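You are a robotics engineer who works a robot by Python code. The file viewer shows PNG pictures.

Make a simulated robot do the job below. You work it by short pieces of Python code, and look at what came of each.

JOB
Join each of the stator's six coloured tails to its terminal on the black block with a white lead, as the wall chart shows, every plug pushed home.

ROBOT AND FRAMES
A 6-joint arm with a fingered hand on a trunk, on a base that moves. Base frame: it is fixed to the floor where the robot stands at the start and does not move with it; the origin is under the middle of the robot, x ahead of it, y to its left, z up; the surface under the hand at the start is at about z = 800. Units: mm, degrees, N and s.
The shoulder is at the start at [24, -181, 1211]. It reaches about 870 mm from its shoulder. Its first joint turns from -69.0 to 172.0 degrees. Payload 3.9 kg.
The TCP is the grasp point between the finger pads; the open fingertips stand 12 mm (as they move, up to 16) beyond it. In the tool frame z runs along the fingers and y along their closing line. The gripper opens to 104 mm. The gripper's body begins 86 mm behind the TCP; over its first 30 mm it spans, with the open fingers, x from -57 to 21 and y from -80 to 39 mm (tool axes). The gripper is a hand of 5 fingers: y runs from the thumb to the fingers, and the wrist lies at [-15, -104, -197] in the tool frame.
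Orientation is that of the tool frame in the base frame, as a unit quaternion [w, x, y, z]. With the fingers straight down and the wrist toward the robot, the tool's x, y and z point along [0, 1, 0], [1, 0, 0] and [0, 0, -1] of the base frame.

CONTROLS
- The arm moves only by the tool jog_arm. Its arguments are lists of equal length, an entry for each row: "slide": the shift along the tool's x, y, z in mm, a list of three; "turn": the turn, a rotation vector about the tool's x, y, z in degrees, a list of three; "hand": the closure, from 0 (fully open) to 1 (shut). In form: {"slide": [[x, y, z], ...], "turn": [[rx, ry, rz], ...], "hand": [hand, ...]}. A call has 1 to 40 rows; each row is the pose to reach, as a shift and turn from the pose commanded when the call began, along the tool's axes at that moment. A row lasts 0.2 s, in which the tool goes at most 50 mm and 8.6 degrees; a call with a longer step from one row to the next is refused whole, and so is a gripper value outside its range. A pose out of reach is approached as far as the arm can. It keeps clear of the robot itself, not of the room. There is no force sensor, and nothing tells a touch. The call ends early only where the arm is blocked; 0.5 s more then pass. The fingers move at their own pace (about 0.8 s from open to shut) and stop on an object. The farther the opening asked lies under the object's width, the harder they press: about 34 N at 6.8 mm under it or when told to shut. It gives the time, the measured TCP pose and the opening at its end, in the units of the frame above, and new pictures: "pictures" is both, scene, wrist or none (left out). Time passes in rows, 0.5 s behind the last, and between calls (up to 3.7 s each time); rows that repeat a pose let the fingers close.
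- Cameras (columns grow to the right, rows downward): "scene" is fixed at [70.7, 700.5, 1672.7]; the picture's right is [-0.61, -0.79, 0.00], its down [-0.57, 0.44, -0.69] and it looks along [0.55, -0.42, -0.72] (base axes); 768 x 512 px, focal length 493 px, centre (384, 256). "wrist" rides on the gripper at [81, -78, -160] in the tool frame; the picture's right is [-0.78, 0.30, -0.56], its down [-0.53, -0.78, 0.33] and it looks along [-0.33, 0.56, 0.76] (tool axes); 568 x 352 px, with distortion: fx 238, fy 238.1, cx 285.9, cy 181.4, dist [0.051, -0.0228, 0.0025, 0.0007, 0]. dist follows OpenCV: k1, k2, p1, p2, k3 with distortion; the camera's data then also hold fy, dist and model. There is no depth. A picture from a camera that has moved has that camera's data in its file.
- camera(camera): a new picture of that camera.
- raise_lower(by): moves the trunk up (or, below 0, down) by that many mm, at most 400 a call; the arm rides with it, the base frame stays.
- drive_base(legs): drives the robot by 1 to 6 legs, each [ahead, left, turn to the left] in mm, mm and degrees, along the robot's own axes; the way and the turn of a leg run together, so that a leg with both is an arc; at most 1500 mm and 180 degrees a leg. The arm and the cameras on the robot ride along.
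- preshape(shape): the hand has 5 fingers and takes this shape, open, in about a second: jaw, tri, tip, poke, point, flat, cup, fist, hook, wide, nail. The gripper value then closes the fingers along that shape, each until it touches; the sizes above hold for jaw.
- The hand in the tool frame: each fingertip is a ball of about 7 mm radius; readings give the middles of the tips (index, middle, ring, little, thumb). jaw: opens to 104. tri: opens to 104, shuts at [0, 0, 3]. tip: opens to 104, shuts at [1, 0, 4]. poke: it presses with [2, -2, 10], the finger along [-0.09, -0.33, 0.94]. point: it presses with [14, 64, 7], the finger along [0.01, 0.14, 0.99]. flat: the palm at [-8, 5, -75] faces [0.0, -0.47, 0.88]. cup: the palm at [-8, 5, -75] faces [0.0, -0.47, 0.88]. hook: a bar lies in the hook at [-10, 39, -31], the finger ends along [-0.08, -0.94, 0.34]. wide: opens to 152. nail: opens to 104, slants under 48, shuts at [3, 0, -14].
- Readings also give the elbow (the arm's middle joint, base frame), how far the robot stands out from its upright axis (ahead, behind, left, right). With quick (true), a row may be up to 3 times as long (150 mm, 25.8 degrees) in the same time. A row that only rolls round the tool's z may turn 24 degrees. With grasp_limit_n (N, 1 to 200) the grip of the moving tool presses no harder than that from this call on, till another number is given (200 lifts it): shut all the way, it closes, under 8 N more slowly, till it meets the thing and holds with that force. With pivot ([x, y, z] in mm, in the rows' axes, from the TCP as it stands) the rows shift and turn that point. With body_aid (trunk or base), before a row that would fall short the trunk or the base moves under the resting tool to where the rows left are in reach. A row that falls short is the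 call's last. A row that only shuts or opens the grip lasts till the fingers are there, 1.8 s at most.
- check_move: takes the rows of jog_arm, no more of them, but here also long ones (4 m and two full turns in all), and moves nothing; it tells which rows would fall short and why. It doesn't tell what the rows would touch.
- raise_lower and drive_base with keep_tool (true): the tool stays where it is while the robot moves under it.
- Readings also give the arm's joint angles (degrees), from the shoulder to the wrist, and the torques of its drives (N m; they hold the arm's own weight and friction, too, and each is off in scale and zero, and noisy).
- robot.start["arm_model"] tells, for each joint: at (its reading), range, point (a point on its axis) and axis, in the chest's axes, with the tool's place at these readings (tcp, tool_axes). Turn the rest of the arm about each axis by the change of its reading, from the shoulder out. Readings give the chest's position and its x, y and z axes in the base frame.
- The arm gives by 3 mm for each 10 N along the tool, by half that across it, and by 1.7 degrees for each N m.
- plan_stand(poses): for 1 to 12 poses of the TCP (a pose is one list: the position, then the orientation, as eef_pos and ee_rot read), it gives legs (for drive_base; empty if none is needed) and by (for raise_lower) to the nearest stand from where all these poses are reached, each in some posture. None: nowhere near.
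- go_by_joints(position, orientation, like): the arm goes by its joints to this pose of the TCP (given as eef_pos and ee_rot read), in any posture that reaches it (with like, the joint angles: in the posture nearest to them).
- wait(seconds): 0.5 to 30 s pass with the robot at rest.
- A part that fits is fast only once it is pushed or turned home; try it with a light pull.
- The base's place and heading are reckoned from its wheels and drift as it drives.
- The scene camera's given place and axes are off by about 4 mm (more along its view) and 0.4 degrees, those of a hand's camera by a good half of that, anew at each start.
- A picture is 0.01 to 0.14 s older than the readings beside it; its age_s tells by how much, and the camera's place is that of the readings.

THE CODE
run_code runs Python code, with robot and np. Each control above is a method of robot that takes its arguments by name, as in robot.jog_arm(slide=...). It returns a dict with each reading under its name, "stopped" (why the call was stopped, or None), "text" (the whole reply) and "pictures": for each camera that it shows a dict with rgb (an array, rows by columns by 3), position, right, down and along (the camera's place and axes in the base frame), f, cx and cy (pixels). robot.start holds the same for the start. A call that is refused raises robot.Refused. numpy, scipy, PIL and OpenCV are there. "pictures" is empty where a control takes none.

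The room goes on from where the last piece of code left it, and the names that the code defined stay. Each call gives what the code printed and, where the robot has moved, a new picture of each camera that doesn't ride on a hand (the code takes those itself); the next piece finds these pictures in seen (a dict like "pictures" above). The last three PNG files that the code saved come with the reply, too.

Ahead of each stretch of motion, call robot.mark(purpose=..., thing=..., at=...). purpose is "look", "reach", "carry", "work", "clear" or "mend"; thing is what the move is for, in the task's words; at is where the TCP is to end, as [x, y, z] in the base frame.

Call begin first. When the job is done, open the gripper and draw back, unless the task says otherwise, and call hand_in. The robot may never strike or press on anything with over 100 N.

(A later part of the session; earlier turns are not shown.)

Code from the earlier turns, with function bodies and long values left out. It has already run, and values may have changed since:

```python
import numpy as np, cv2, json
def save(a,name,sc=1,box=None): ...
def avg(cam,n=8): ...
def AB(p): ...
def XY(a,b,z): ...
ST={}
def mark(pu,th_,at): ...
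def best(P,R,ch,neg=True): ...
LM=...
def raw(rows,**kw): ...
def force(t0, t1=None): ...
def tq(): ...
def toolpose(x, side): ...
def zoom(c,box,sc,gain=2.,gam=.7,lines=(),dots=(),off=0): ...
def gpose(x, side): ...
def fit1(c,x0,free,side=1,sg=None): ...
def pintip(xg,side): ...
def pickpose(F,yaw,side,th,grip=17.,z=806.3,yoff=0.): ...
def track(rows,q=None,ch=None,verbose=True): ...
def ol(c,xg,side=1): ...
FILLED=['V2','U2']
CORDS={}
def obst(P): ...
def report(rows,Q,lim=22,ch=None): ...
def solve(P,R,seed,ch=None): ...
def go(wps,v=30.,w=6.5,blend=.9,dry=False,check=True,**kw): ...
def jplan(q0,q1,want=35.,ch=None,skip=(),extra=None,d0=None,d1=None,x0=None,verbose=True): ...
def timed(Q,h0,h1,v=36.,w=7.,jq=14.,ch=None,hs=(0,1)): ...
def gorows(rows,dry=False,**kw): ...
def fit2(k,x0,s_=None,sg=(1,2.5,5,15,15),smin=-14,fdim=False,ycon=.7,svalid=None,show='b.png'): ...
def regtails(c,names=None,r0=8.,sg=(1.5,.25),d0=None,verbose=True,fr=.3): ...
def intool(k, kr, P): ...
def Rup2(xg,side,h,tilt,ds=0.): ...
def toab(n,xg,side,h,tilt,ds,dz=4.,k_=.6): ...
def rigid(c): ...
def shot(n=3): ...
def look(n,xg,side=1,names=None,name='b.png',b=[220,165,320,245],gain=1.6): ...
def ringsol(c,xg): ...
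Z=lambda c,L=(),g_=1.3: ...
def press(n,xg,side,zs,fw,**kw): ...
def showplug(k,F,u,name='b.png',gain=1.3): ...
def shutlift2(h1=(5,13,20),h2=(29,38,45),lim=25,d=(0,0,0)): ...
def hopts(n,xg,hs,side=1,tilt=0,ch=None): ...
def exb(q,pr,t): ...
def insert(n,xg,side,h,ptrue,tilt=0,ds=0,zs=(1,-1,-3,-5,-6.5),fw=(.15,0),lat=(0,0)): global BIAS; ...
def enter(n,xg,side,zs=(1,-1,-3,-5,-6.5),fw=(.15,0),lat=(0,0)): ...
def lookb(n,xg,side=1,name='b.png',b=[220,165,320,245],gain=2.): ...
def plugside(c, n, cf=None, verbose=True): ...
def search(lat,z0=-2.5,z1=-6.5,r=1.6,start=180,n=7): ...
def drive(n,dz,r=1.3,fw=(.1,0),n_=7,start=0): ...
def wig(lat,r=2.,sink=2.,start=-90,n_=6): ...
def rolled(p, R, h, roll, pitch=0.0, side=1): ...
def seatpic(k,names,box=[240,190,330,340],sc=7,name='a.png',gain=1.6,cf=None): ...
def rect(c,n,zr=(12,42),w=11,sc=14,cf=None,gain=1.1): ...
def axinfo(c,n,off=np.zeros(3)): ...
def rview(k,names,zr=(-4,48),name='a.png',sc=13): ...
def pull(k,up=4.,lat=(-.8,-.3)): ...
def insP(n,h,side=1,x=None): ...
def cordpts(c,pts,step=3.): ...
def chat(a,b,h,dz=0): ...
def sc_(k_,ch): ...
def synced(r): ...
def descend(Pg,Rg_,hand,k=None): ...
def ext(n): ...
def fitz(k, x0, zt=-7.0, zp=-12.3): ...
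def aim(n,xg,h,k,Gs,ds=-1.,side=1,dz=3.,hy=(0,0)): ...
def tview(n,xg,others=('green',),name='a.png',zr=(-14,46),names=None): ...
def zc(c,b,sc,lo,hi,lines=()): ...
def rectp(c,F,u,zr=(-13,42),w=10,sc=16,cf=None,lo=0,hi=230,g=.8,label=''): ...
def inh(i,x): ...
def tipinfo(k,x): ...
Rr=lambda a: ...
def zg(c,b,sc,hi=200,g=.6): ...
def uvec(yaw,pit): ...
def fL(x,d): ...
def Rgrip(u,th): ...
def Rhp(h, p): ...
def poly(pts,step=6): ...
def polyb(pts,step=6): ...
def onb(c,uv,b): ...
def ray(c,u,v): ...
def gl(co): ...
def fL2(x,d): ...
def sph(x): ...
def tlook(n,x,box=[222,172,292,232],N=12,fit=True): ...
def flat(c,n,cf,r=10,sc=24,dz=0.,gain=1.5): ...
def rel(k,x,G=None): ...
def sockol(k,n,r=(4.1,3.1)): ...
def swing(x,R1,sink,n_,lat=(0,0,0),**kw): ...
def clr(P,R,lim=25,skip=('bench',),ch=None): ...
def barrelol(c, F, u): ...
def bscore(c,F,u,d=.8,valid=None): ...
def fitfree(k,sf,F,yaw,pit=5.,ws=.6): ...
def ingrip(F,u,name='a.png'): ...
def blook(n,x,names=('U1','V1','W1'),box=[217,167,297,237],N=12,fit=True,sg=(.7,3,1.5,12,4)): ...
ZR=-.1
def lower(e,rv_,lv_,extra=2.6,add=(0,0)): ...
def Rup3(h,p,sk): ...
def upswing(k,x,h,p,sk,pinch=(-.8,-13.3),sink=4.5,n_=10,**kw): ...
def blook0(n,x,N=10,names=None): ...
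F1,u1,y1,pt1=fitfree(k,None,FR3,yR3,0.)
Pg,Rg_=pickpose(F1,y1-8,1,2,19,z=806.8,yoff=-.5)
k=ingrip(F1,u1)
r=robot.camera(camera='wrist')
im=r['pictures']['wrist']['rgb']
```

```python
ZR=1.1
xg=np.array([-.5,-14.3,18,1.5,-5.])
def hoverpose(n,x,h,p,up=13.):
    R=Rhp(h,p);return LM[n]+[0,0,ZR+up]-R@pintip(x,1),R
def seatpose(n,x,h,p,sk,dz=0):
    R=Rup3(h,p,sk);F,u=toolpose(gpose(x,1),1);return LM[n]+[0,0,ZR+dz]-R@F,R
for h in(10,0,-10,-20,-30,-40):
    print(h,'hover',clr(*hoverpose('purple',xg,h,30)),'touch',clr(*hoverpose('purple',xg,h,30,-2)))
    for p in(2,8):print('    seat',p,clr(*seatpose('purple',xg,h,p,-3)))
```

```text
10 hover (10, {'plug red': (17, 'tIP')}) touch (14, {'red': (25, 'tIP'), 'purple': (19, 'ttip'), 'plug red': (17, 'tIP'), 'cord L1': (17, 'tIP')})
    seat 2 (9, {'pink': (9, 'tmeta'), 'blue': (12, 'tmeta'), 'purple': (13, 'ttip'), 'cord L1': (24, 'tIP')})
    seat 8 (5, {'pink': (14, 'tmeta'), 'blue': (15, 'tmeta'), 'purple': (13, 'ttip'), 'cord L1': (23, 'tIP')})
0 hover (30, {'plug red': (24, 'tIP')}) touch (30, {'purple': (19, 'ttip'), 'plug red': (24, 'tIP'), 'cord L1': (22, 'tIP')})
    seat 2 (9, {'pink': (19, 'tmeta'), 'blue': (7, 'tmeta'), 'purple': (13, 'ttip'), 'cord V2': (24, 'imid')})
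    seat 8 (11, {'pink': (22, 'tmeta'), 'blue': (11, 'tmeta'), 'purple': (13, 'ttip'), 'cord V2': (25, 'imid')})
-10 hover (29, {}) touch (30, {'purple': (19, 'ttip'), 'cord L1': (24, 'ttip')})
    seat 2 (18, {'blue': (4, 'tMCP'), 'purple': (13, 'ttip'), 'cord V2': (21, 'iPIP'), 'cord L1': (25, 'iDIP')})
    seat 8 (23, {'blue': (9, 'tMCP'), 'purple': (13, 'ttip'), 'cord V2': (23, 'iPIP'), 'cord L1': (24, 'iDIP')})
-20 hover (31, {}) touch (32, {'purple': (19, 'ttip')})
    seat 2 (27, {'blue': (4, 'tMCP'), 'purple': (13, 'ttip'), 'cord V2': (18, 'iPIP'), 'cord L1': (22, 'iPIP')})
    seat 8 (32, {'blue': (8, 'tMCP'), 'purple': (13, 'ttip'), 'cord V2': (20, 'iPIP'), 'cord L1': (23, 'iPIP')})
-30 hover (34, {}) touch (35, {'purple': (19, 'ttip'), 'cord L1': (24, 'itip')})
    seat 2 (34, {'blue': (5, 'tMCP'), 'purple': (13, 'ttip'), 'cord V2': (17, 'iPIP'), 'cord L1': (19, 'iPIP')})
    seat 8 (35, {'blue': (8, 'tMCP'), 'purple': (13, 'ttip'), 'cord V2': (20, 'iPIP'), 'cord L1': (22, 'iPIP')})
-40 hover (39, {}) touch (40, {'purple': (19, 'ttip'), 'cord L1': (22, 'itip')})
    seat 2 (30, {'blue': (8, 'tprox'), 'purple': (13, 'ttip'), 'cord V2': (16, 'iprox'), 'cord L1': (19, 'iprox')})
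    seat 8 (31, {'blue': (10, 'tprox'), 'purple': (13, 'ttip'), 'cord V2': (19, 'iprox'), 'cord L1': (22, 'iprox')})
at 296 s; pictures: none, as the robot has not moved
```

```python
p0,R0=ST['cp'].copy(),ST['cR'].copy()
lift=[(p0+XY(-1*i*i*.5,0,8.*i),R0,1.) for i in range(1,5)]
Ql,ok=track(lift);report(lift,Ql,lim=30)
Ph,Rh=hoverpose('purple',xg,-10,30,14)
qh=best(Ph,Rh,ST['ch'])[1];print(qh,AB(Ph))
try:
    rows,Q=go([(lift[-1][0],None,1.,12),(XY(620,70,930),None,1.),(XY(700,130,1080),Rhp(10,45),1.),(Ph+[0,0,45],Rh,1.),(Ph,Rh,1.,15)],dry=True)
    print(np.round(Q[::2]))
except Exception as e:print(e)
```

```text
rows 4 err 0 maxstep 2.8 margin 34.0 body 58.0 0 min|q6| 75.0 minq4 95.0 end [ -9.4  68.2 100.2 103.3 -75.4 -79.8]
  near: {'bench': (3, 'itip', 0), 'stator': (15, 'flange', 0), 'pink': (28, 'wrist', 0), 'cord V2': (14, 'tprox', 0), 'cord W2': (13, 'cDIP', 0)}
[  3.7  49.6 114.4  11.9 -52.8 -28.1] [ 819.   157.6 1019.8]
rows 25 err 191.8 maxstep 43.3 margin 2.0 body 47.9 24 min|q6| 43.0 minq4 94.0 end [  3.8  49.5 114.3  12.1 -52.8 -28.3]
  near: {'bench': (-4, 'itip', 0), 'stator': (12, 'flange2', 0), 'cord V2': (12, 'tprox', 0), 'cord W2': (6, 'cDIP', 0)}
would fall short: row 7, 8, 9, 10, 11, 12, 13, 14, 15, 16, 17, 18, 19, 20, 21, 22, 23, 24, 25 (row 7: the arm can't take that pose from this posture; short by 15.0 mm and 0.0 degrees; another posture of the arm reaches the last pose; with body_aid the robot looks for a place from which the rows are in reach)
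fingertips at the last pose, as now bent (base frame): [[746.0, 358.0, 1025.0], [723.0, 335.0, 1051.0], [726.0, 332.0, 1069.0], [725.0, 331.0, 1082.0], [747.0, 322.0, 1025.0]]
[[ -5.  59.  94.  96. -81. -83.]
 [ -7.  64.  98. 100. -78. -81.]
 [-12.  74. 103. 109. -72. -79.]
 [-27. 105. 104. 141. -53. -92.]
 [  1.  77. 116.  97. -72. -54.]
 [  6.  73. 124.  88. -71. -44.]
 [ 10.  71. 131.  82. -71. -40.]
 [ 14.  68. 138.  78. -71. -39.]
 [ 15.  64. 142.  72. -71. -43.]
 [ 12.  54. 130.  43. -70. -40.]
 [  6.  55. 118.  17. -57. -26.]
 [  4.  51. 115.  13. -54. -28.]
 [  4.  49. 114.  12. -53. -28.]]
at 296 s; pictures: scene
```

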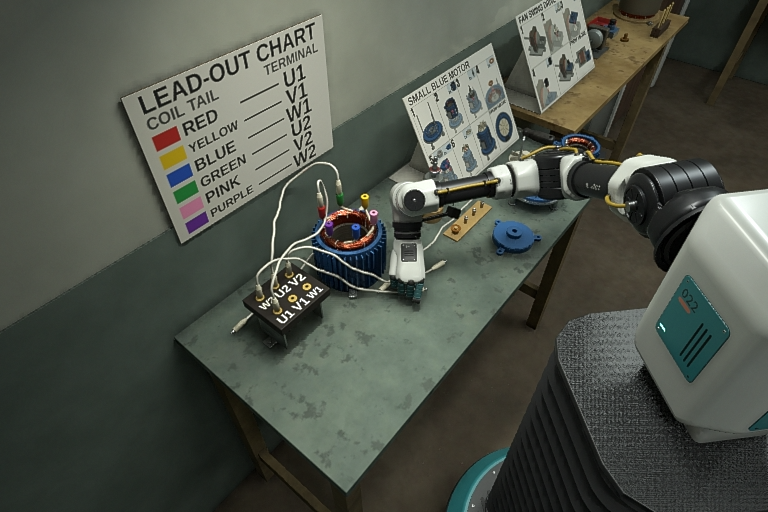

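```python
lift=[(p0+XY(-.3*i*i,.3*i*i,8.*i),R0,1.) for i in range(1,4)]
Ql,ok=track(lift);report(lift,Ql,lim=30)
Pa=Ph+[0,0,55];qa=solve(Pa,Rh,qh)
W2top=XY(815,342,938)
def ex(q,pr,t):
    tail=pr[0]+pr[1]@np.array([-20,0,-14.]);tipw=pr[0]+pr[1]@pintip(xg,1)
    o=obst(np.array([tipw]));return [max(0,np.linalg.norm(tail-W2top)-350)*.5,.5*max(0,min(35,200*t)-min(v.min() for k,v in o.items() if k not in('cord W2','bench','purple')))]
Q=jplan(Ql[-1],qa,want=35,skip=('cord W2',),extra=ex,d0=XY(-.2,.2,1),d1=XY(.3,0,-1))
rows=timed(Q,1.,1.,v=30,w=6.5)
tail=[(Ph+[0,0,z],Rh,1.) for z in(42,26,12,3,0)]
Qa=gorows(lift+rows+tail,dry=True)
for (p,R,h),q in zip(lift+rows+tail,Qa):print(AB(p).round(),AB(p+R@pintip(xg,1)).round(),q.round())
```

```text
rows 3 err 0 maxstep 1.7 margin 34.0 body 57.9 0 min|q6| 79.0 minq4 95.0 end [ -6.5  64.3  98.  100.  -78.8 -80.1]
  near: {'bench': (3, 'itip', 0), 'stator': (14, 'flange', 0), 'pink': (28, 'flange2', 2), 'cord V2': (14, 'tprox', 0), 'cord W2': (13, 'cDIP', 0)}
via [-22.  17.  46. -17.   3.   1.  13.  17.  11.  10.  -6.   6.] cost 11.6
rows 27 err 0 maxstep 6.7 margin 15.0 body 47.9 26 min|q6| 53.0 minq4 95.0 end [  3.8  49.5 114.3  12.1 -52.8 -28.3]
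  near: {'bench': (3, 'itip', 0), 'stator': (14, 'flange', 0), 'pink': (28, 'flange2', 3), 'cord V2': (14, 'tprox', 0), 'cord W2': (13, 'cDIP', 0), 'plug red': (29, 'ttip', 26)}
would fall short: row 12, 13, 14, 15, 16 (row 12: the arm can't take that pose from this posture; short by 30.0 mm and 6.0 degrees; another posture of the arm reaches the last pose; with body_aid the robot looks for a place from which the rows are in reach)
fingertips at the last pose, as now bent (base frame): [[746.0, 358.0, 1025.0], [723.0, 335.0, 1051.0], [726.0, 332.0, 1069.0], [725.0, 331.0, 1082.0], [747.0, 322.0, 1025.0]]
[631.  62. 799.] [609.  41. 813.] [ -5.  61.  95.  97. -81. -82.]
[630.  63. 807.] [608.  42. 821.] [ -6.  63.  97.  99. -80. -81.]
[628.  64. 815.] [607.  43. 829.] [ -6.  64.  98. 100. -79. -80.]
[628.  64. 816.] [606.  43. 831.] [ -7.  65.  99.  99. -79. -80.]
[627.  65. 820.] [605.  43. 834.] [ -8.  66. 103.  96. -78. -78.]
[627.  69. 830.] [605.  47. 843.] [ -9.  67. 108.  91. -77. -76.]
[628.  76. 844.] [607.  53. 855.] [-10.  69. 114.  86. -76. -73.]
[633.  87. 862.] [611.  64. 872.] [-11.  70. 119.  80. -75. -70.]
[641. 102. 885.] [619.  78. 892.] [-10.  72. 124.  74. -73. -66.]
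[652. 115. 908.] [629.  92. 913.] [ -9.  73. 127.  69. -72. -62.]
[665. 127. 932.] [641. 104. 933.] [ -8.  73. 128.  65. -72. -58.]
[680. 138. 955.] [655. 116. 954.] [ -6.  73. 129.  61. -71. -55.]
[696. 146. 978.] [670. 126. 974.] [ -3.  73. 129.  58. -70. -52.]
[ 713.  152. 1001.] [686. 134. 994.] [ -1.  73. 129.  54. -69. -48.]
[ 732.  157. 1024.] [ 704.  141. 1014.] [  1.  72. 128.  51. -68. -45.]
[ 750.  159. 1044.] [ 722.  146. 1032.] [  4.  71. 127.  47. -68. -42.]
[ 768.  160. 1061.] [ 740.  150. 1048.] [  6.  69. 125.  43. -67. -39.]
[ 785.  160. 1075.] [ 757.  153. 1059.] [  8.  67. 123.  38. -65. -35.]
[ 801.  159. 1083.] [ 773.  155. 1066.] [  9.  64. 121.  33. -64. -32.]
[ 813.  158. 1084.] [ 785.  157. 1065.] [  9.  60. 119.  26. -61. -29.]
[ 818.  158. 1078.] [ 791.  159. 1059.] [  8.  57. 118.  20. -59. -27.]
[ 819.  158. 1075.] [ 792.  159. 1055.] [  8.  56. 118.  18. -59. -26.]
[ 819.  158. 1062.] [ 792.  159. 1042.] [  7.  55. 117.  17. -57. -27.]
[ 819.  158. 1046.] [ 792.  159. 1026.] [  5.  53. 116.  15. -56. -27.]
[ 819.  158. 1032.] [ 792.  159. 1012.] [  4.  51. 115.  13. -54. -28.]
[ 819.  158. 1023.] [ 792.  159. 1003.] [  4.  50. 115.  12. -53. -28.]
[ 819.  158. 1020.] [ 792.  159. 1000.] [  4.  49. 114.  12. -53. -28.]
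at 296 s; pictures: scene
```

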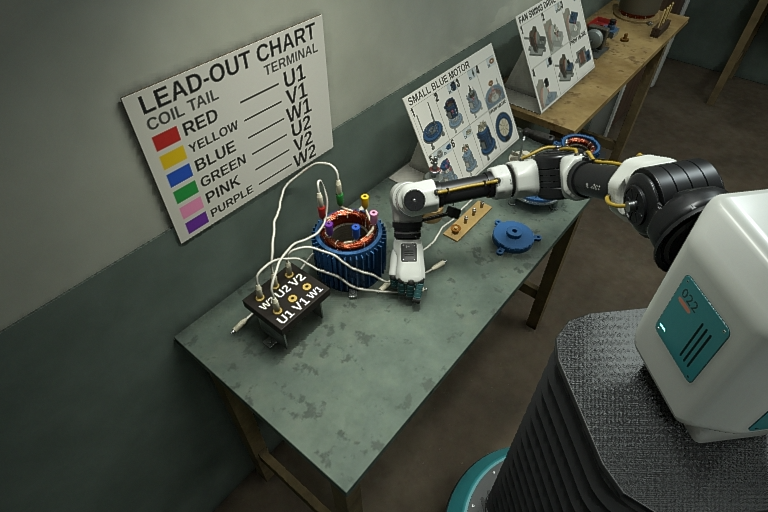

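```python
print(robot.start['arm_model'])
for qm in(68,64):
    def ex2(q,pr,t):return list(ex(q,pr,t))+[2*max(0,q[1]-qm)]
    Q=jplan(Ql[-1],qa,want=35,skip=('cord W2',),extra=ex2,d0=XY(-.2,.2,1),d1=XY(.3,0,-1))
    rows=timed(Q,1.,1.,v=30,w=6.5)
    Qa=gorows(lift+rows+tail,dry=True)
    for (p,R,h),q in list(zip(lift+rows+tail,Qa))[::2]:print(AB(p).round(),AB(p+R@pintip(xg,1)).round(),q.round())
```

```text
{'at': [87.95, -22.35, 0.0, 63.11, 163.72, 112.23, -169.38], 'range': [[-66.0, 170.0], [-23.0, 147.0], [0.0, 0.0], [2.0, 144.0], [-164.0, 164.0], [-115.0, 115.0], [-172.0, 172.0]], 'point': [[37.3, -110.8, 1.0], [37.3, -180.5, 1.1], [129.1, -142.8, -2.0], [344.3, -54.7, 20.6], [411.9, -27.8, 91.3], [495.7, 68.4, 264.5], [531.4, 68.2, 222.6]], 'axis': [[0.0, -1.0, 0.0006], [-0.0337, -0.0006, -0.9994], [0.0, 0.0, 0.0], [0.38, -0.9249, -0.0122], [0.4482, 0.1725, 0.8771], [-0.1379, 0.9828, -0.1228], [0.648, -0.0042, -0.7616]], 'slides': [False, False, False, False, False, False, False], 'tcp': [611.7, 82.5, 73.7], 'tool_axes': [[0.0025, 1.0, -0.0034], [0.9982, -0.0023, 0.0592], [0.0592, -0.0036, -0.9982]]}
via [-20.  12.  52. -31.  -4.   8.  18.   5.   7.   3. -11.   5.] cost 12.1
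rows 27 err 0 maxstep 6.2 margin 14.0 body 47.9 26 min|q6| 53.0 minq4 95.0 end [  3.8  49.5 114.3  12.1 -52.8 -28.3]
  near: {'bench': (3, 'itip', 0), 'stator': (14, 'flange', 0), 'pink': (28, 'flange2', 3), 'cord V2': (14, 'tprox', 0), 'cord W2': (13, 'cDIP', 0), 'plug red': (29, 'ttip', 26)}
every row is in reach
fingertips at the last pose, as now bent (base frame): [[746.0, 358.0, 1025.0], [723.0, 335.0, 1051.0], [726.0, 332.0, 1069.0], [725.0, 331.0, 1082.0], [747.0, 322.0, 1025.0]]
[631.  62. 799.] [609.  41. 813.] [ -5.  61.  95.  97. -81. -82.]
[628.  64. 815.] [607.  43. 829.] [ -6.  64.  98. 100. -79. -80.]
[627.  65. 819.] [605.  43. 833.] [ -8.  65. 102.  95. -79. -78.]
[629.  74. 839.] [607.  52. 851.] [ -9.  67. 113.  84. -78. -73.]
[641.  97. 875.] [617.  74. 883.] [ -9.  68. 123.  71. -77. -66.]
[662. 124. 922.] [637. 101. 924.] [ -7.  68. 129.  61. -76. -58.]
[691. 144. 969.] [664. 124. 964.] [ -3.  67. 130.  53. -75. -52.]
[ 725.  157. 1013.] [ 697.  141. 1004.] [  2.  66. 129.  46. -73. -46.]
[ 763.  161. 1051.] [ 734.  152. 1037.] [  7.  64. 125.  40. -71. -40.]
[ 799.  160. 1075.] [ 770.  157. 1059.] [ 10.  60. 121.  32. -66. -33.]
[ 819.  158. 1077.] [ 791.  159. 1058.] [  9.  57. 118.  20. -60. -27.]
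[ 819.  158. 1062.] [ 792.  159. 1042.] [  7.  55. 117.  17. -57. -27.]
[ 819.  158. 1032.] [ 792.  159. 1012.] [  4.  51. 115.  13. -54. -28.]
[ 819.  158. 1020.] [ 792.  159. 1000.] [  4.  49. 114.  12. -53. -28.]
via [-14.   2.  55. -50. -18.  18.  16.   7.   3.   9.  -5.   9.] cost 13.8
rows 27 err 0 maxstep 6.7 margin 13.0 body 47.9 26 min|q6| 53.0 minq4 95.0 end [  3.8  49.5 114.3  12.1 -52.8 -28.3]
  near: {'bench': (3, 'itip', 0), 'stator': (14, 'flange', 0), 'pink': (27, 'flange2', 3), 'cord V2': (14, 'tprox', 0), 'cord W2': (13, 'cDIP', 0), 'plug red': (29, 'ttip', 26)}
every row is in reach
fingertips at the last pose, as now bent (base frame): [[746.0, 358.0, 1025.0], [723.0, 335.0, 1051.0], [726.0, 332.0, 1069.0], [725.0, 331.0, 1082.0], [747.0, 322.0, 1025.0]]
[631.  62. 799.] [609.  41. 813.] [ -5.  61.  95.  97. -81. -82.]
[628.  64. 815.] [607.  43. 829.] [ -6.  64.  98. 100. -79. -80.]
[627.  64. 818.] [605.  43. 832.] [ -7.  64. 102.  95. -80. -78.]
[630.  71. 835.] [608.  50. 848.] [ -8.  64. 112.  82. -81. -71.]
[643.  89. 869.] [619.  67. 877.] [ -8.  64. 121.  69. -82. -64.]
[663. 112. 914.] [636.  92. 917.] [ -6.  64. 128.  57. -82. -56.]
[688. 133. 962.] [660. 115. 958.] [ -2.  64. 131.  49. -80. -49.]
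[ 720.  149. 1006.] [691. 135. 997.] [  2.  64. 130.  43. -77. -43.]
[ 760.  158. 1043.] [ 730.  150. 1030.] [  7.  63. 125.  39. -72. -37.]
[ 801.  159. 1068.] [ 772.  157. 1053.] [ 10.  60. 120.  32. -66. -31.]
[ 819.  158. 1075.] [ 792.  159. 1056.] [  8.  57. 118.  20. -59. -27.]
[ 819.  158. 1062.] [ 792.  159. 1042.] [  7.  55. 117.  17. -57. -27.]
[ 819.  158. 1032.] [ 792.  159. 1012.] [  4.  51. 115.  13. -54. -28.]
[ 819.  158. 1020.] [ 792.  159. 1000.] [  4.  49. 114.  12. -53. -28.]
at 296 s; pictures: scene
```

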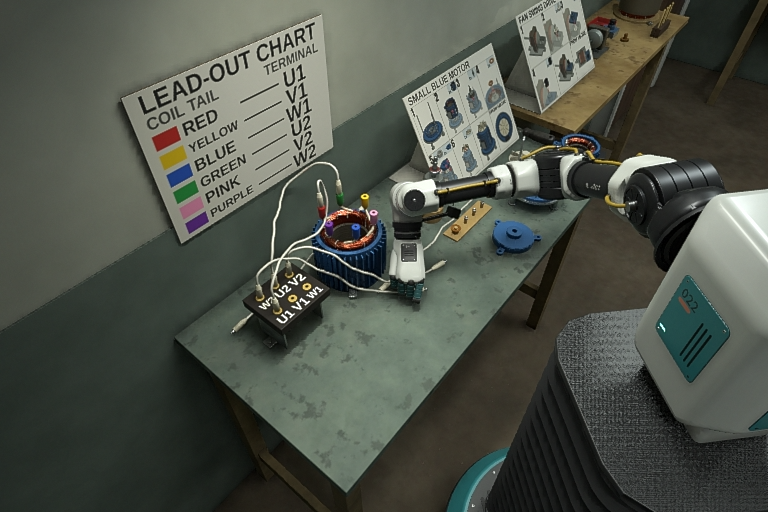

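```python
def ex2(q,pr,t):return list(ex(q,pr,t))+[2*max(0,q[1]-67)]
Qc=jplan(Ql[-1],qa,want=35,skip=('cord W2',),extra=ex2,d0=XY(-.2,.2,1),d1=XY(.3,0,-1))
raw([(ST['cp'],None,1.)],grasp_limit_n=5)
k=shot(8);x,sc=fit1(k,xg,[0,1,2,3,4],sg=np.array([1,1.5,3,6,6]));print(x,sc,k['tips'])
box=[222,172,312,242]
save(np.hstack([zoom(k,box,10,gain=1.5),zoom(k,box,10,gain=1.5,lines=ol(k,x,1))]),'a.png')
```

```text
via [-19.  10.  54. -36.  -7.   8.  18.   3.   5.   2.  -9.   4.] cost 12.4
t 297.0 stopped None pos [597.6, 204.6, 793.5] AB [628.4  63.8 793.5] gap 8.5 tips [3.5, 10.4, -13.0] [2.3, -13.9, -15.4] 
  q [-5.2, 60.1, 0.0, 95.1, 96.5, -80.8, -82.5] tq [3.78, 13.65, 0.54, 1.95, -0.43, 0.2, -0.15] chest [69.1, 119.4, 1236.4]
  miss [-3.2  1.7  2.6] [0.1 0.1 0.3]
[ -0.3 -13.6  17.7  -0.7  -6.2] 73.30843411096055 [[3.5, 10.4, -13.0], [-8.3, -4.5, -48.5], [-25.0, -6.5, -55.0], [-36.4, -8.3, -62.2], [2.3, -13.9, -15.4]]
at 297 s; pictures: scene, a.png
```

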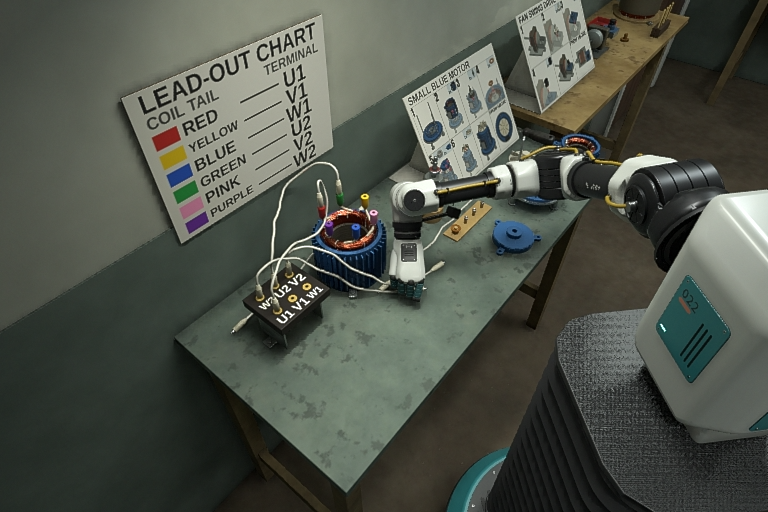

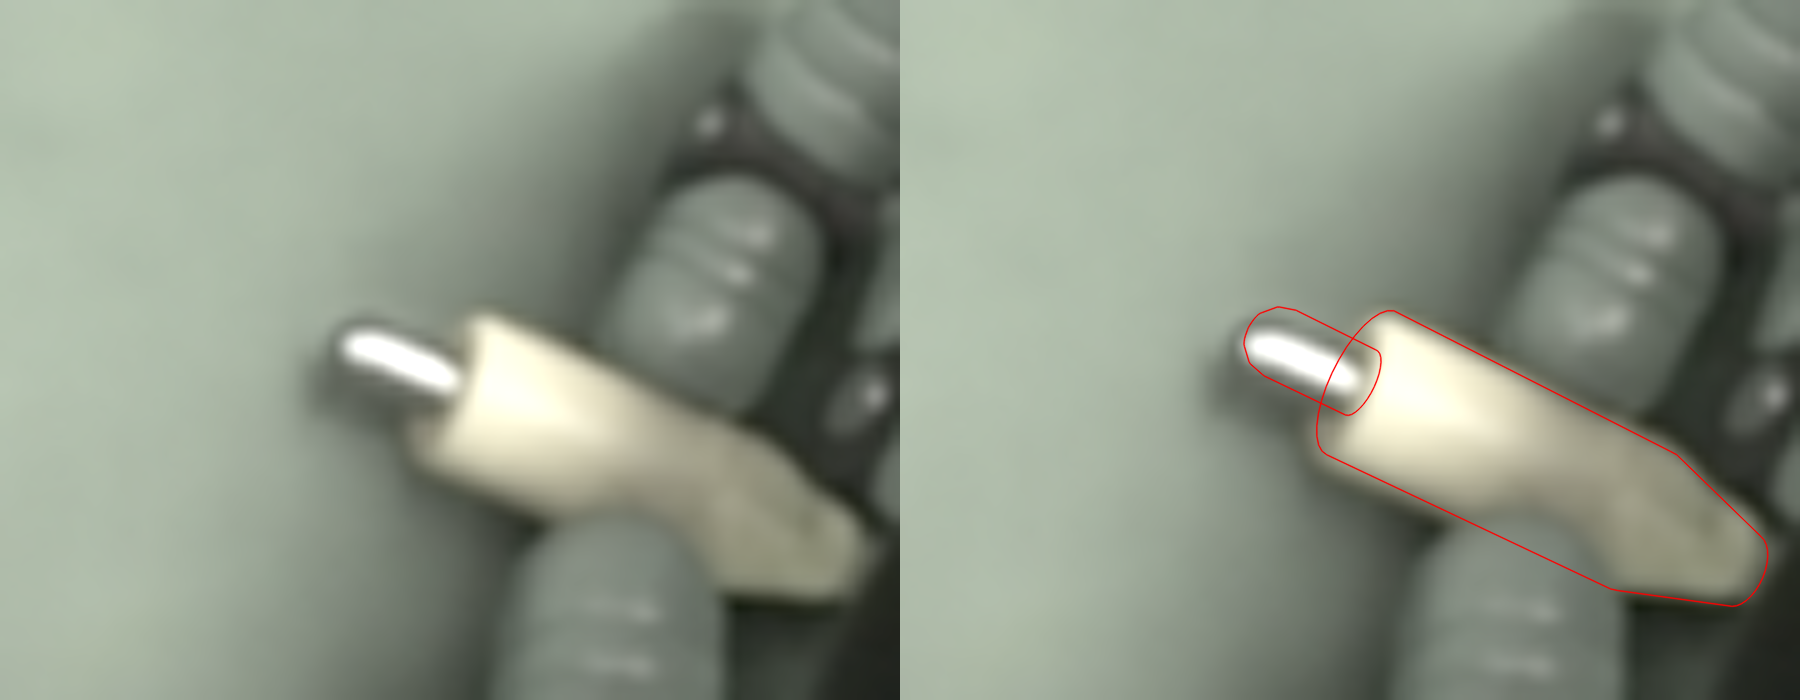

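```python
mark('carry','free plug of the W2 lead to the purple tail',Ph)
rows=timed(Qc,1.,1.,v=30,w=6.5)
gorows(lift+rows+tail,grasp_limit_n=15)
ST['t0']=tq()
k,x=tlook('purple',xg)
save(cv2.resize(k['rgb'],None,fx=2.5,fy=2.5,interpolation=cv2.INTER_CUBIC),'c.png')
```

```text
rows 27 err 0 maxstep 6.3 margin 13.0 body 47.9 26 min|q6| 53.0 minq4 95.0 end [  3.8  49.5 114.3  12.1 -52.7 -28.3]
  near: {'bench': (3, 'itip', 0), 'stator': (14, 'flange', 0), 'pink': (28, 'flange2', 3), 'cord V2': (14, 'tprox', 0), 'cord W2': (13, 'cDIP', 0), 'plug red': (29, 'ttip', 26)}
t 303.2 stopped None pos [760.3, 339.5, 1019.4] AB [ 817.5  158.3 1019.4] gap 6.2 tips [4.0, 8.8, -13.6] [2.8, -12.7, -15.8] 
  q [2.6, 50.7, 0.0, 115.3, 12.0, -52.6, -26.9] tq [7.25, 12.42, 0.25, 4.57, -0.98, 0.95, 0.02] chest [69.8, 119.7, 1236.9]
  miss [-1.6  0.4 -0.4] [-0.4  0.1  0.3]
# 125 axis at x=3 [  3.   -2.  -28.3] tips [4.0, 8.8, -13.6] [2.8, -12.7, -15.8] pinch h 47.3 rigid-cmd [-1.9  0.6 -0.4]
[ -0.6 -14.3  18.5   1.5  -7.7]
tip-lip ray,left,z [-1.  -1.9 14.3] slope 0.27 | if on the lip: ray 82.0 left -2.9
at 303 s; pictures: scene, a.png, b.png, c.png
```

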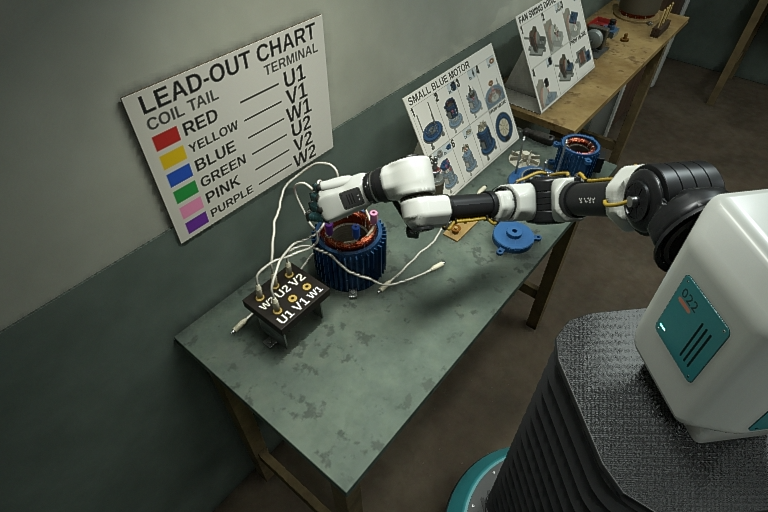

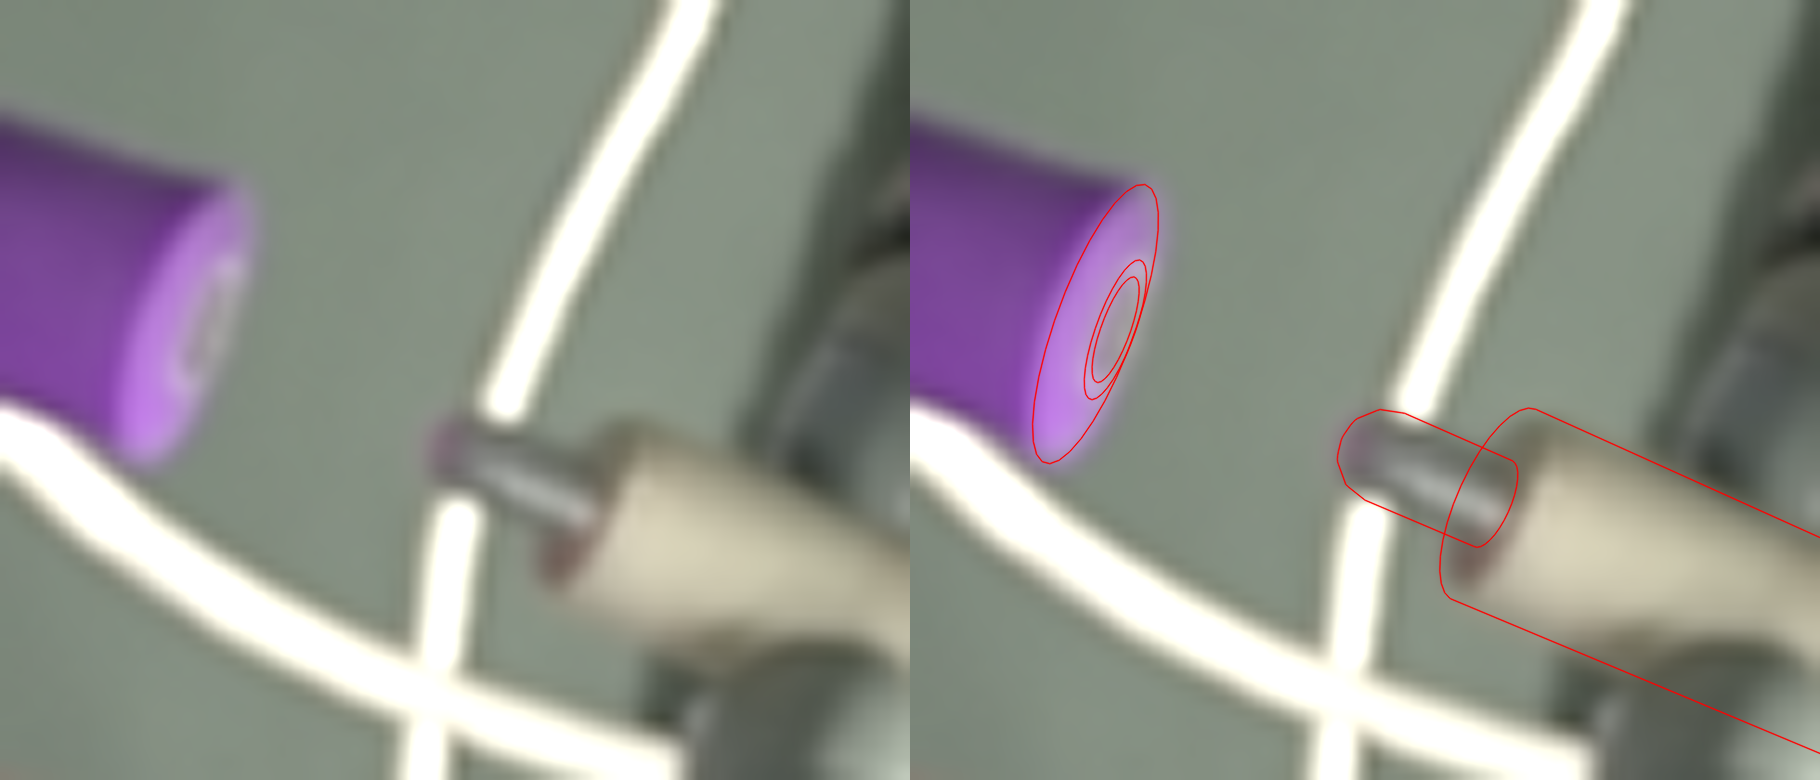

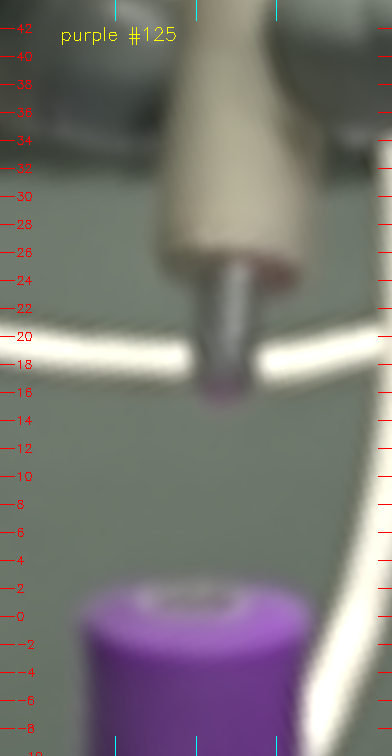

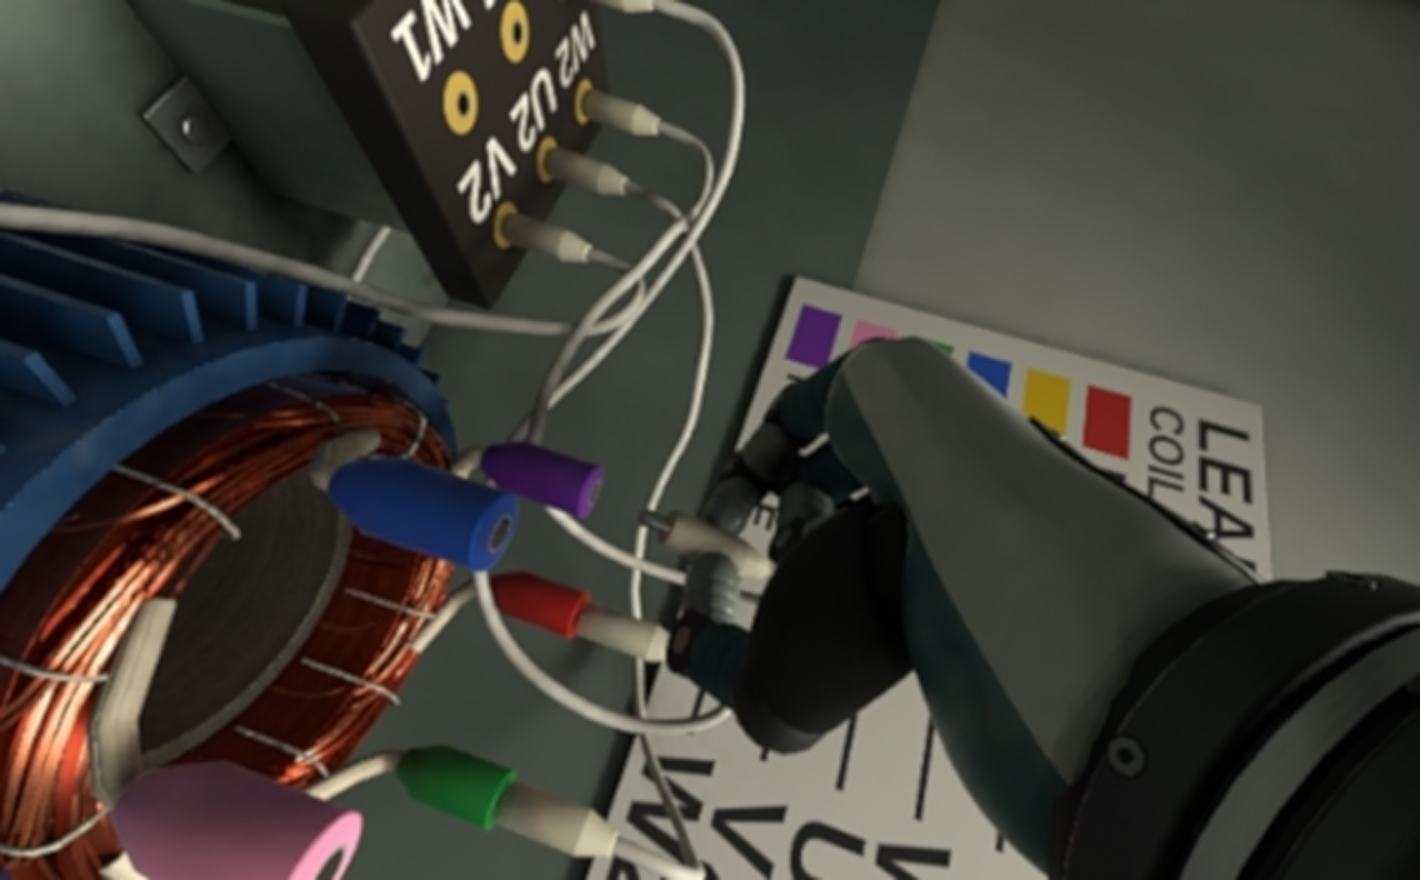

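```python
y=fit2(k,x);x2=y[:5];rv_,lv_,e=rel(k,x2)
y=fit2(k,x,fdim=True,show=None);rel(k,y[:5])
s=avg('scene',8);save(zoom(s,[285,175,385,265],9,gain=1.3),'a.png')
print(AB(k['Gs']),AB(k['Gs']-LM['purple']))
```

```text
fit [-1.19, -13.99, 17.98, 4.48, -4.75, 0.0, -0.0, -0.0, 5.75, 9.6, 2.59] sd [0.7, 1.5, 0.6, 2.1, 1.2] cost 100.5 tip [ 30.4  -3.5 -11.8]
tip-lip ray,left,z [ 0.8 -2.  14. ] slope 0.27 | if on the lip: ray 81.4 left -2.9
fit [-1.7, -15.47, 18.62, 3.98, -5.48, -0.0, 0.0, -0.0, 5.61, 9.64, 2.31] sd [0.5, 1.3, 0.6, 2.1, 1.2] cost 85.7 tip [ 31.   -4.4 -13.5]
tip-lip ray,left,z [-1.1 -2.  14.3] slope 0.27 | if on the lip: ray 81.1 left -2.9
[791.1 160.7 983.7] [-0.7  1.2 -1.4]
at 303 s; pictures: b.png, a.png
```

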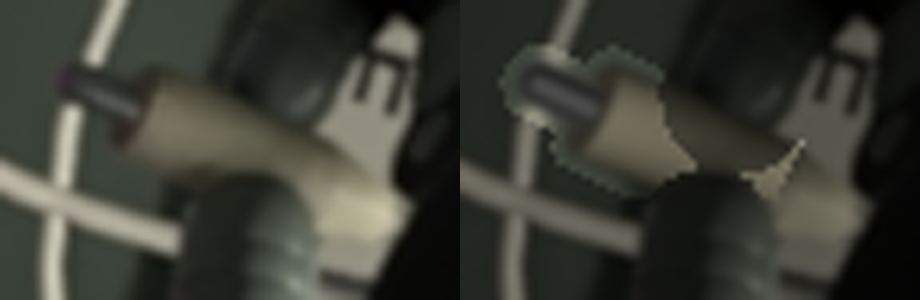

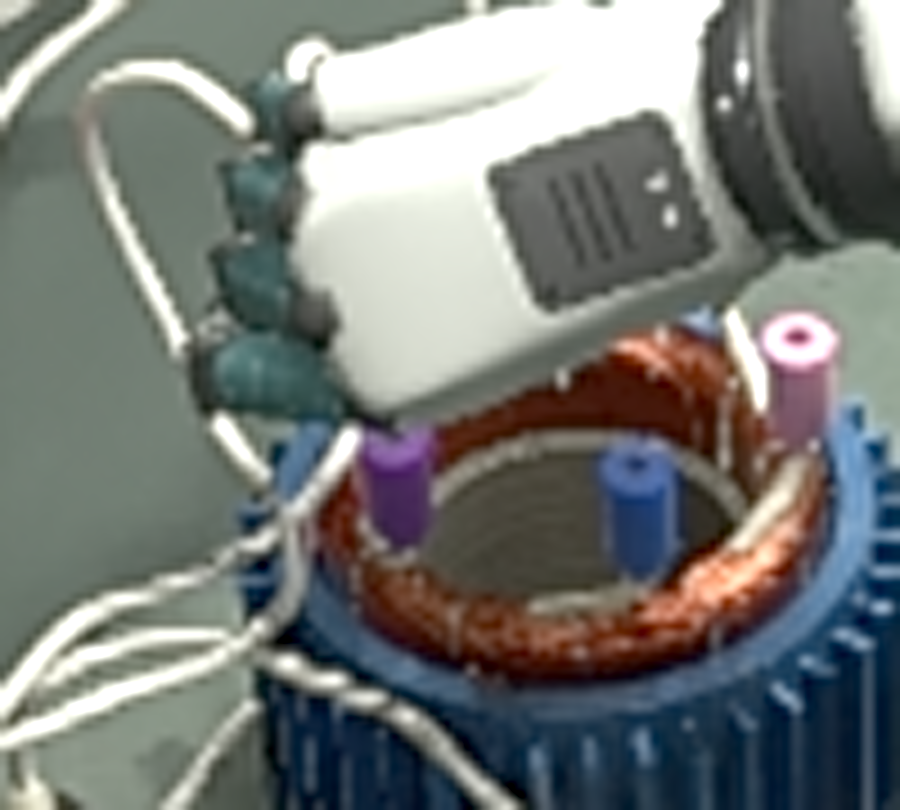

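```python
xh=np.mean([x,x2,y[:5]],0);print(xh);rv_,lv_,e=rel(k,xh)
mark('work','plug into the purple tail',ST['cp']+[0,0,-e[2]-10])
lower(e,rv_,lv_,add=(-.2,0))
k,_=tlook('purple',xh,fit=False,box=[232,177,292,227])
```

```text
[ -1.2 -14.6  18.4   3.3  -6. ]
tip-lip ray,left,z [-0.4 -2.  14.2] slope 0.27 | if on the lip: ray 81.4 left -2.9
t 305.5 stopped None pos [758.3, 343.0, 1003.4] AB [ 816.3  162.2 1003.4] gap 6.2 tips [4.0, 8.8, -13.6] [1.2, -12.5, -15.7] 
  q [3.1, 46.8, 0.0, 113.6, 10.4, -51.7, -29.8] tq [7.72, 11.26, 0.53, 4.79, -0.86, 1.14, 0.01] chest [69.6, 119.4, 1236.9]
  miss [-2.8  2.1  0.4] [-0.4  0.1  0.3]
[-0.2 -1.5  0.3]
# 126 axis at x=3 [  3.   -5.8 -27.8] tips [4.0, 8.8, -13.6] [1.2, -12.5, -15.7] pinch h 30.8 rigid-cmd [-2.3  2.7  0.4]
tip-lip ray,left,z [ 0.9  1.6 -2.1] slope 0.18 | if on the lip: ray -11.2 left 1.5
at 306 s; pictures: scene, a.png, b.png
```

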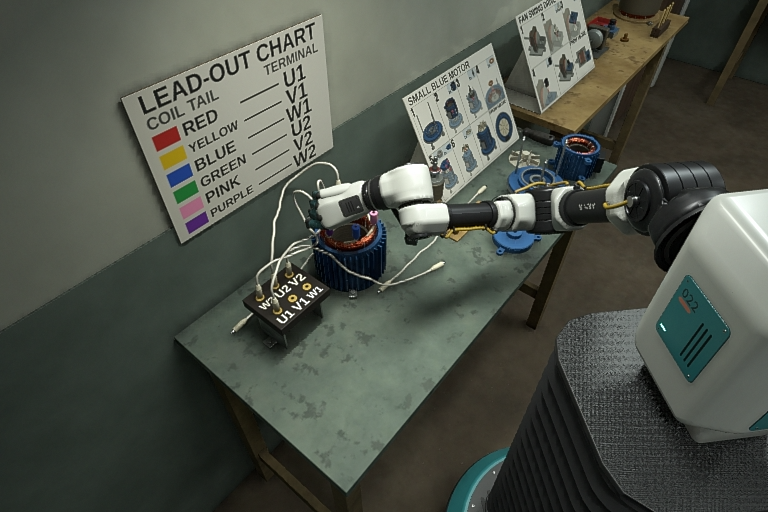

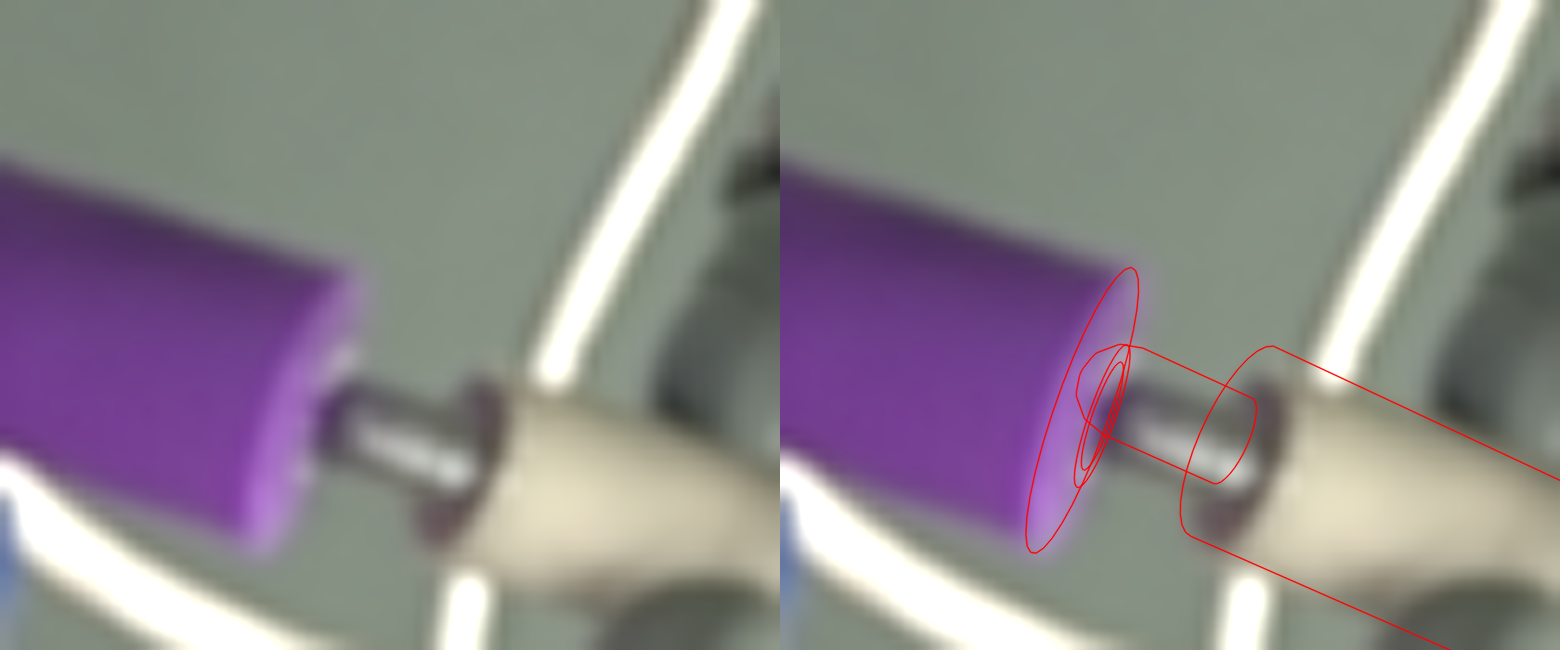

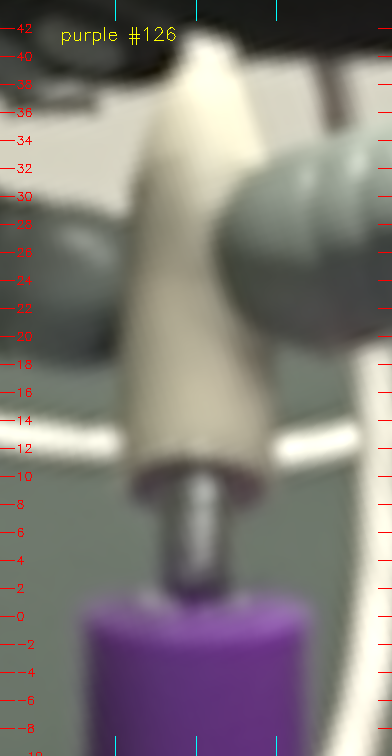

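```python
xa=xh.copy();xa[2]-=.8;xa[4]-=3
x1_,sc=fit1(k,xa,[0,2,3,4],sg=np.array([.7,3,1.5,4,4]));print(x1_);rel(k,x1_)
y=fit2(k,xa,sg=(1,1.,3,5,8));rel(k,y[:5])
y2=fit2(k,xa,sg=(1,1.,3,5,8),fdim=True,show=None);rel(k,y2[:5])
box=[240,182,280,217]
save(np.hstack([zoom(k,box,22,gain=2.2),zoom(k,box,22,gain=2.2,lines=ol(k,y[:5],1)+sockol(k,'purple'))]),'a.png')
```

```text
[ -0.8 -14.6  17.9   0.3 -12.2]
tip-lip ray,left,z [-0.7 -0.  -0.7] slope 0.18 | if on the lip: ray -4.7 left -0.0
fit [-0.2, -11.99, 16.29, 2.51, -9.78, -0.0, 0.0, -0.0, 5.74, 9.59, 2.6] sd [0.7, 1.6, 0.5, 1.9, 1.0] cost 115.6 tip [ 28.5  -4.6 -10.9]
tip-lip ray,left,z [ 3.4  0.1 -1.2] slope 0.18 | if on the lip: ray -3.9 left 0.1
fit [-1.5, -15.51, 18.5, -0.44, -11.66, 0.0, 0.0, 0.0, 5.42, 8.96, 2.9] sd [0.5, 1.1, 0.6, 2.1, 1.0] cost 104.0 tip [ 30.5  -7.2 -15.7]
tip-lip ray,left,z [-2.2 -0.  -0.6] slope 0.18 | if on the lip: ray -5.8 left -0.0
at 306 s; pictures: b.png, a.png
```

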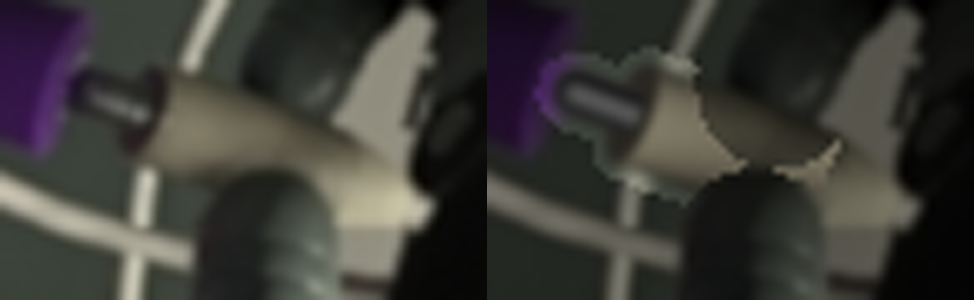

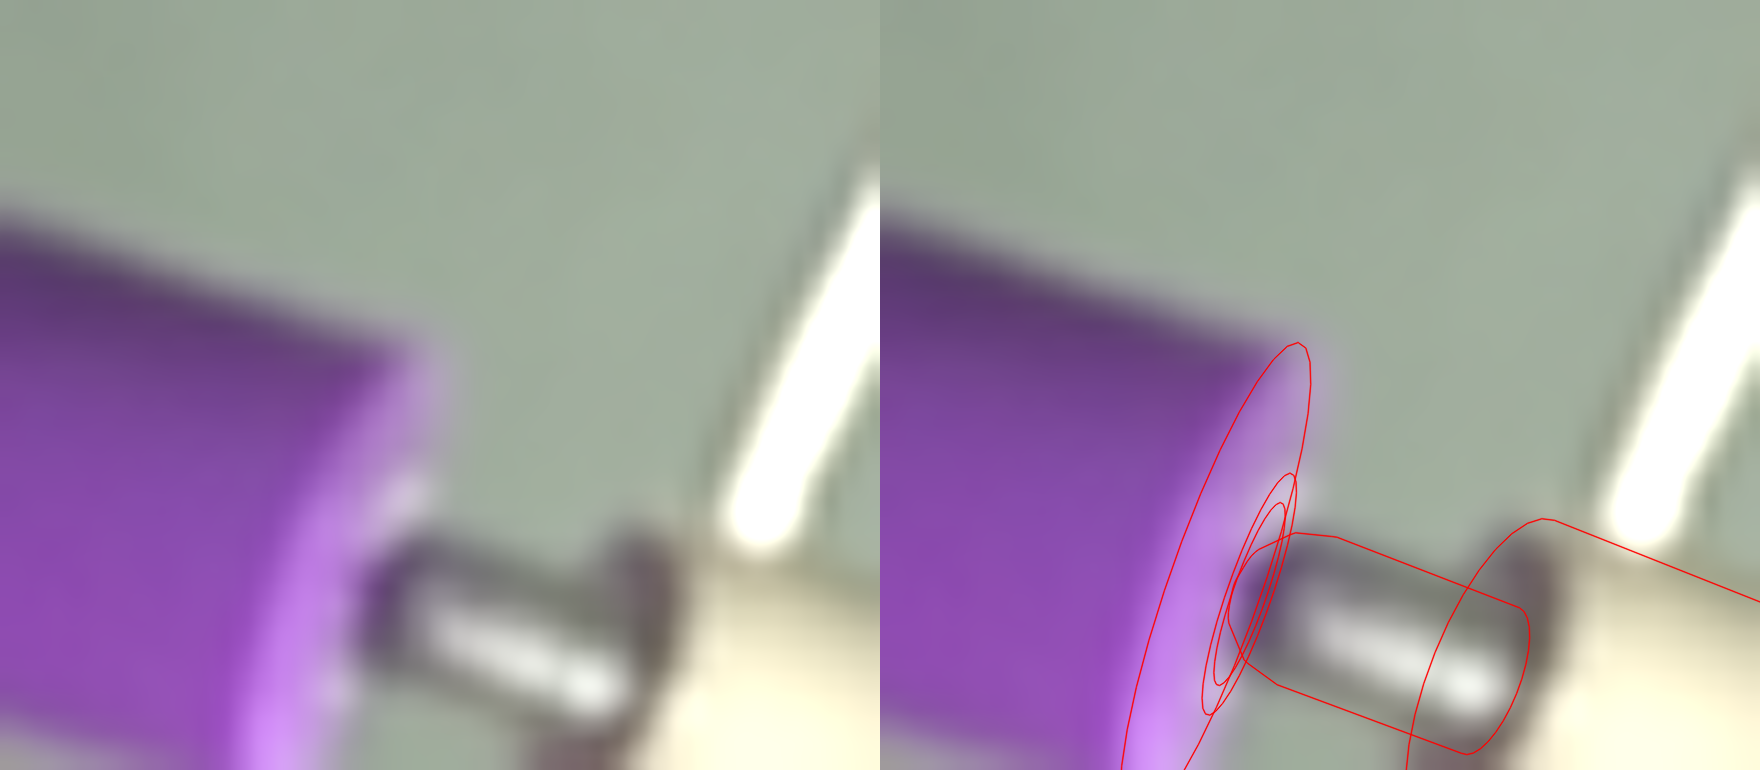

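```python
p0=ST['cp'].copy();dl=1.4*rv_-.5*lv_
raw([(p0+dl*.6,None,1.),(p0+dl+[0,0,-.6],None,1.)]);print(force(ST['t0']))
k,_=tlook('purple',xh,fit=False,box=[232,177,292,227])
x1_,sc=fit1(k,xa,[0,2,3,4],sg=np.array([.7,3,1.5,4,4]));print(x1_);rel(k,x1_)
```

```text
t 306.3 stopped None pos [761.9, 344.1, 1003.6] AB [ 820.1  162.5 1003.6] gap 5.9 tips [7.6, 9.7, -14.6] [1.7, -10.4, -16.6] 
  q [3.4, 46.8, 0.0, 113.1, 10.6, -51.4, -29.9] tq [7.09, 12.09, 0.8, 3.76, -0.82, 0.78, -0.02] chest [69.5, 119.8, 1236.9]
  miss [-0.7  2.9  1.2] [-0.2  0.1  0.2]
[-1.9 -0.3  1.5]
# 127 axis at x=3 [  3.   -6.3 -30.6] tips [7.6, 9.7, -14.6] [1.7, -10.4, -16.6] pinch h 32.1 rigid-cmd [-0.   2.4  1. ]
tip-lip ray,left,z [ 3.3  1.1 -2.2] slope 0.18 | if on the lip: ray -9.2 left 1.0
[ -0.5 -14.6  18.4  -1.  -10.2]
tip-lip ray,left,z [ 1.4  0.7 -1. ] slope 0.18 | if on the lip: ray -4.6 left 0.7
at 306 s; pictures: scene, a.png, b.png
```

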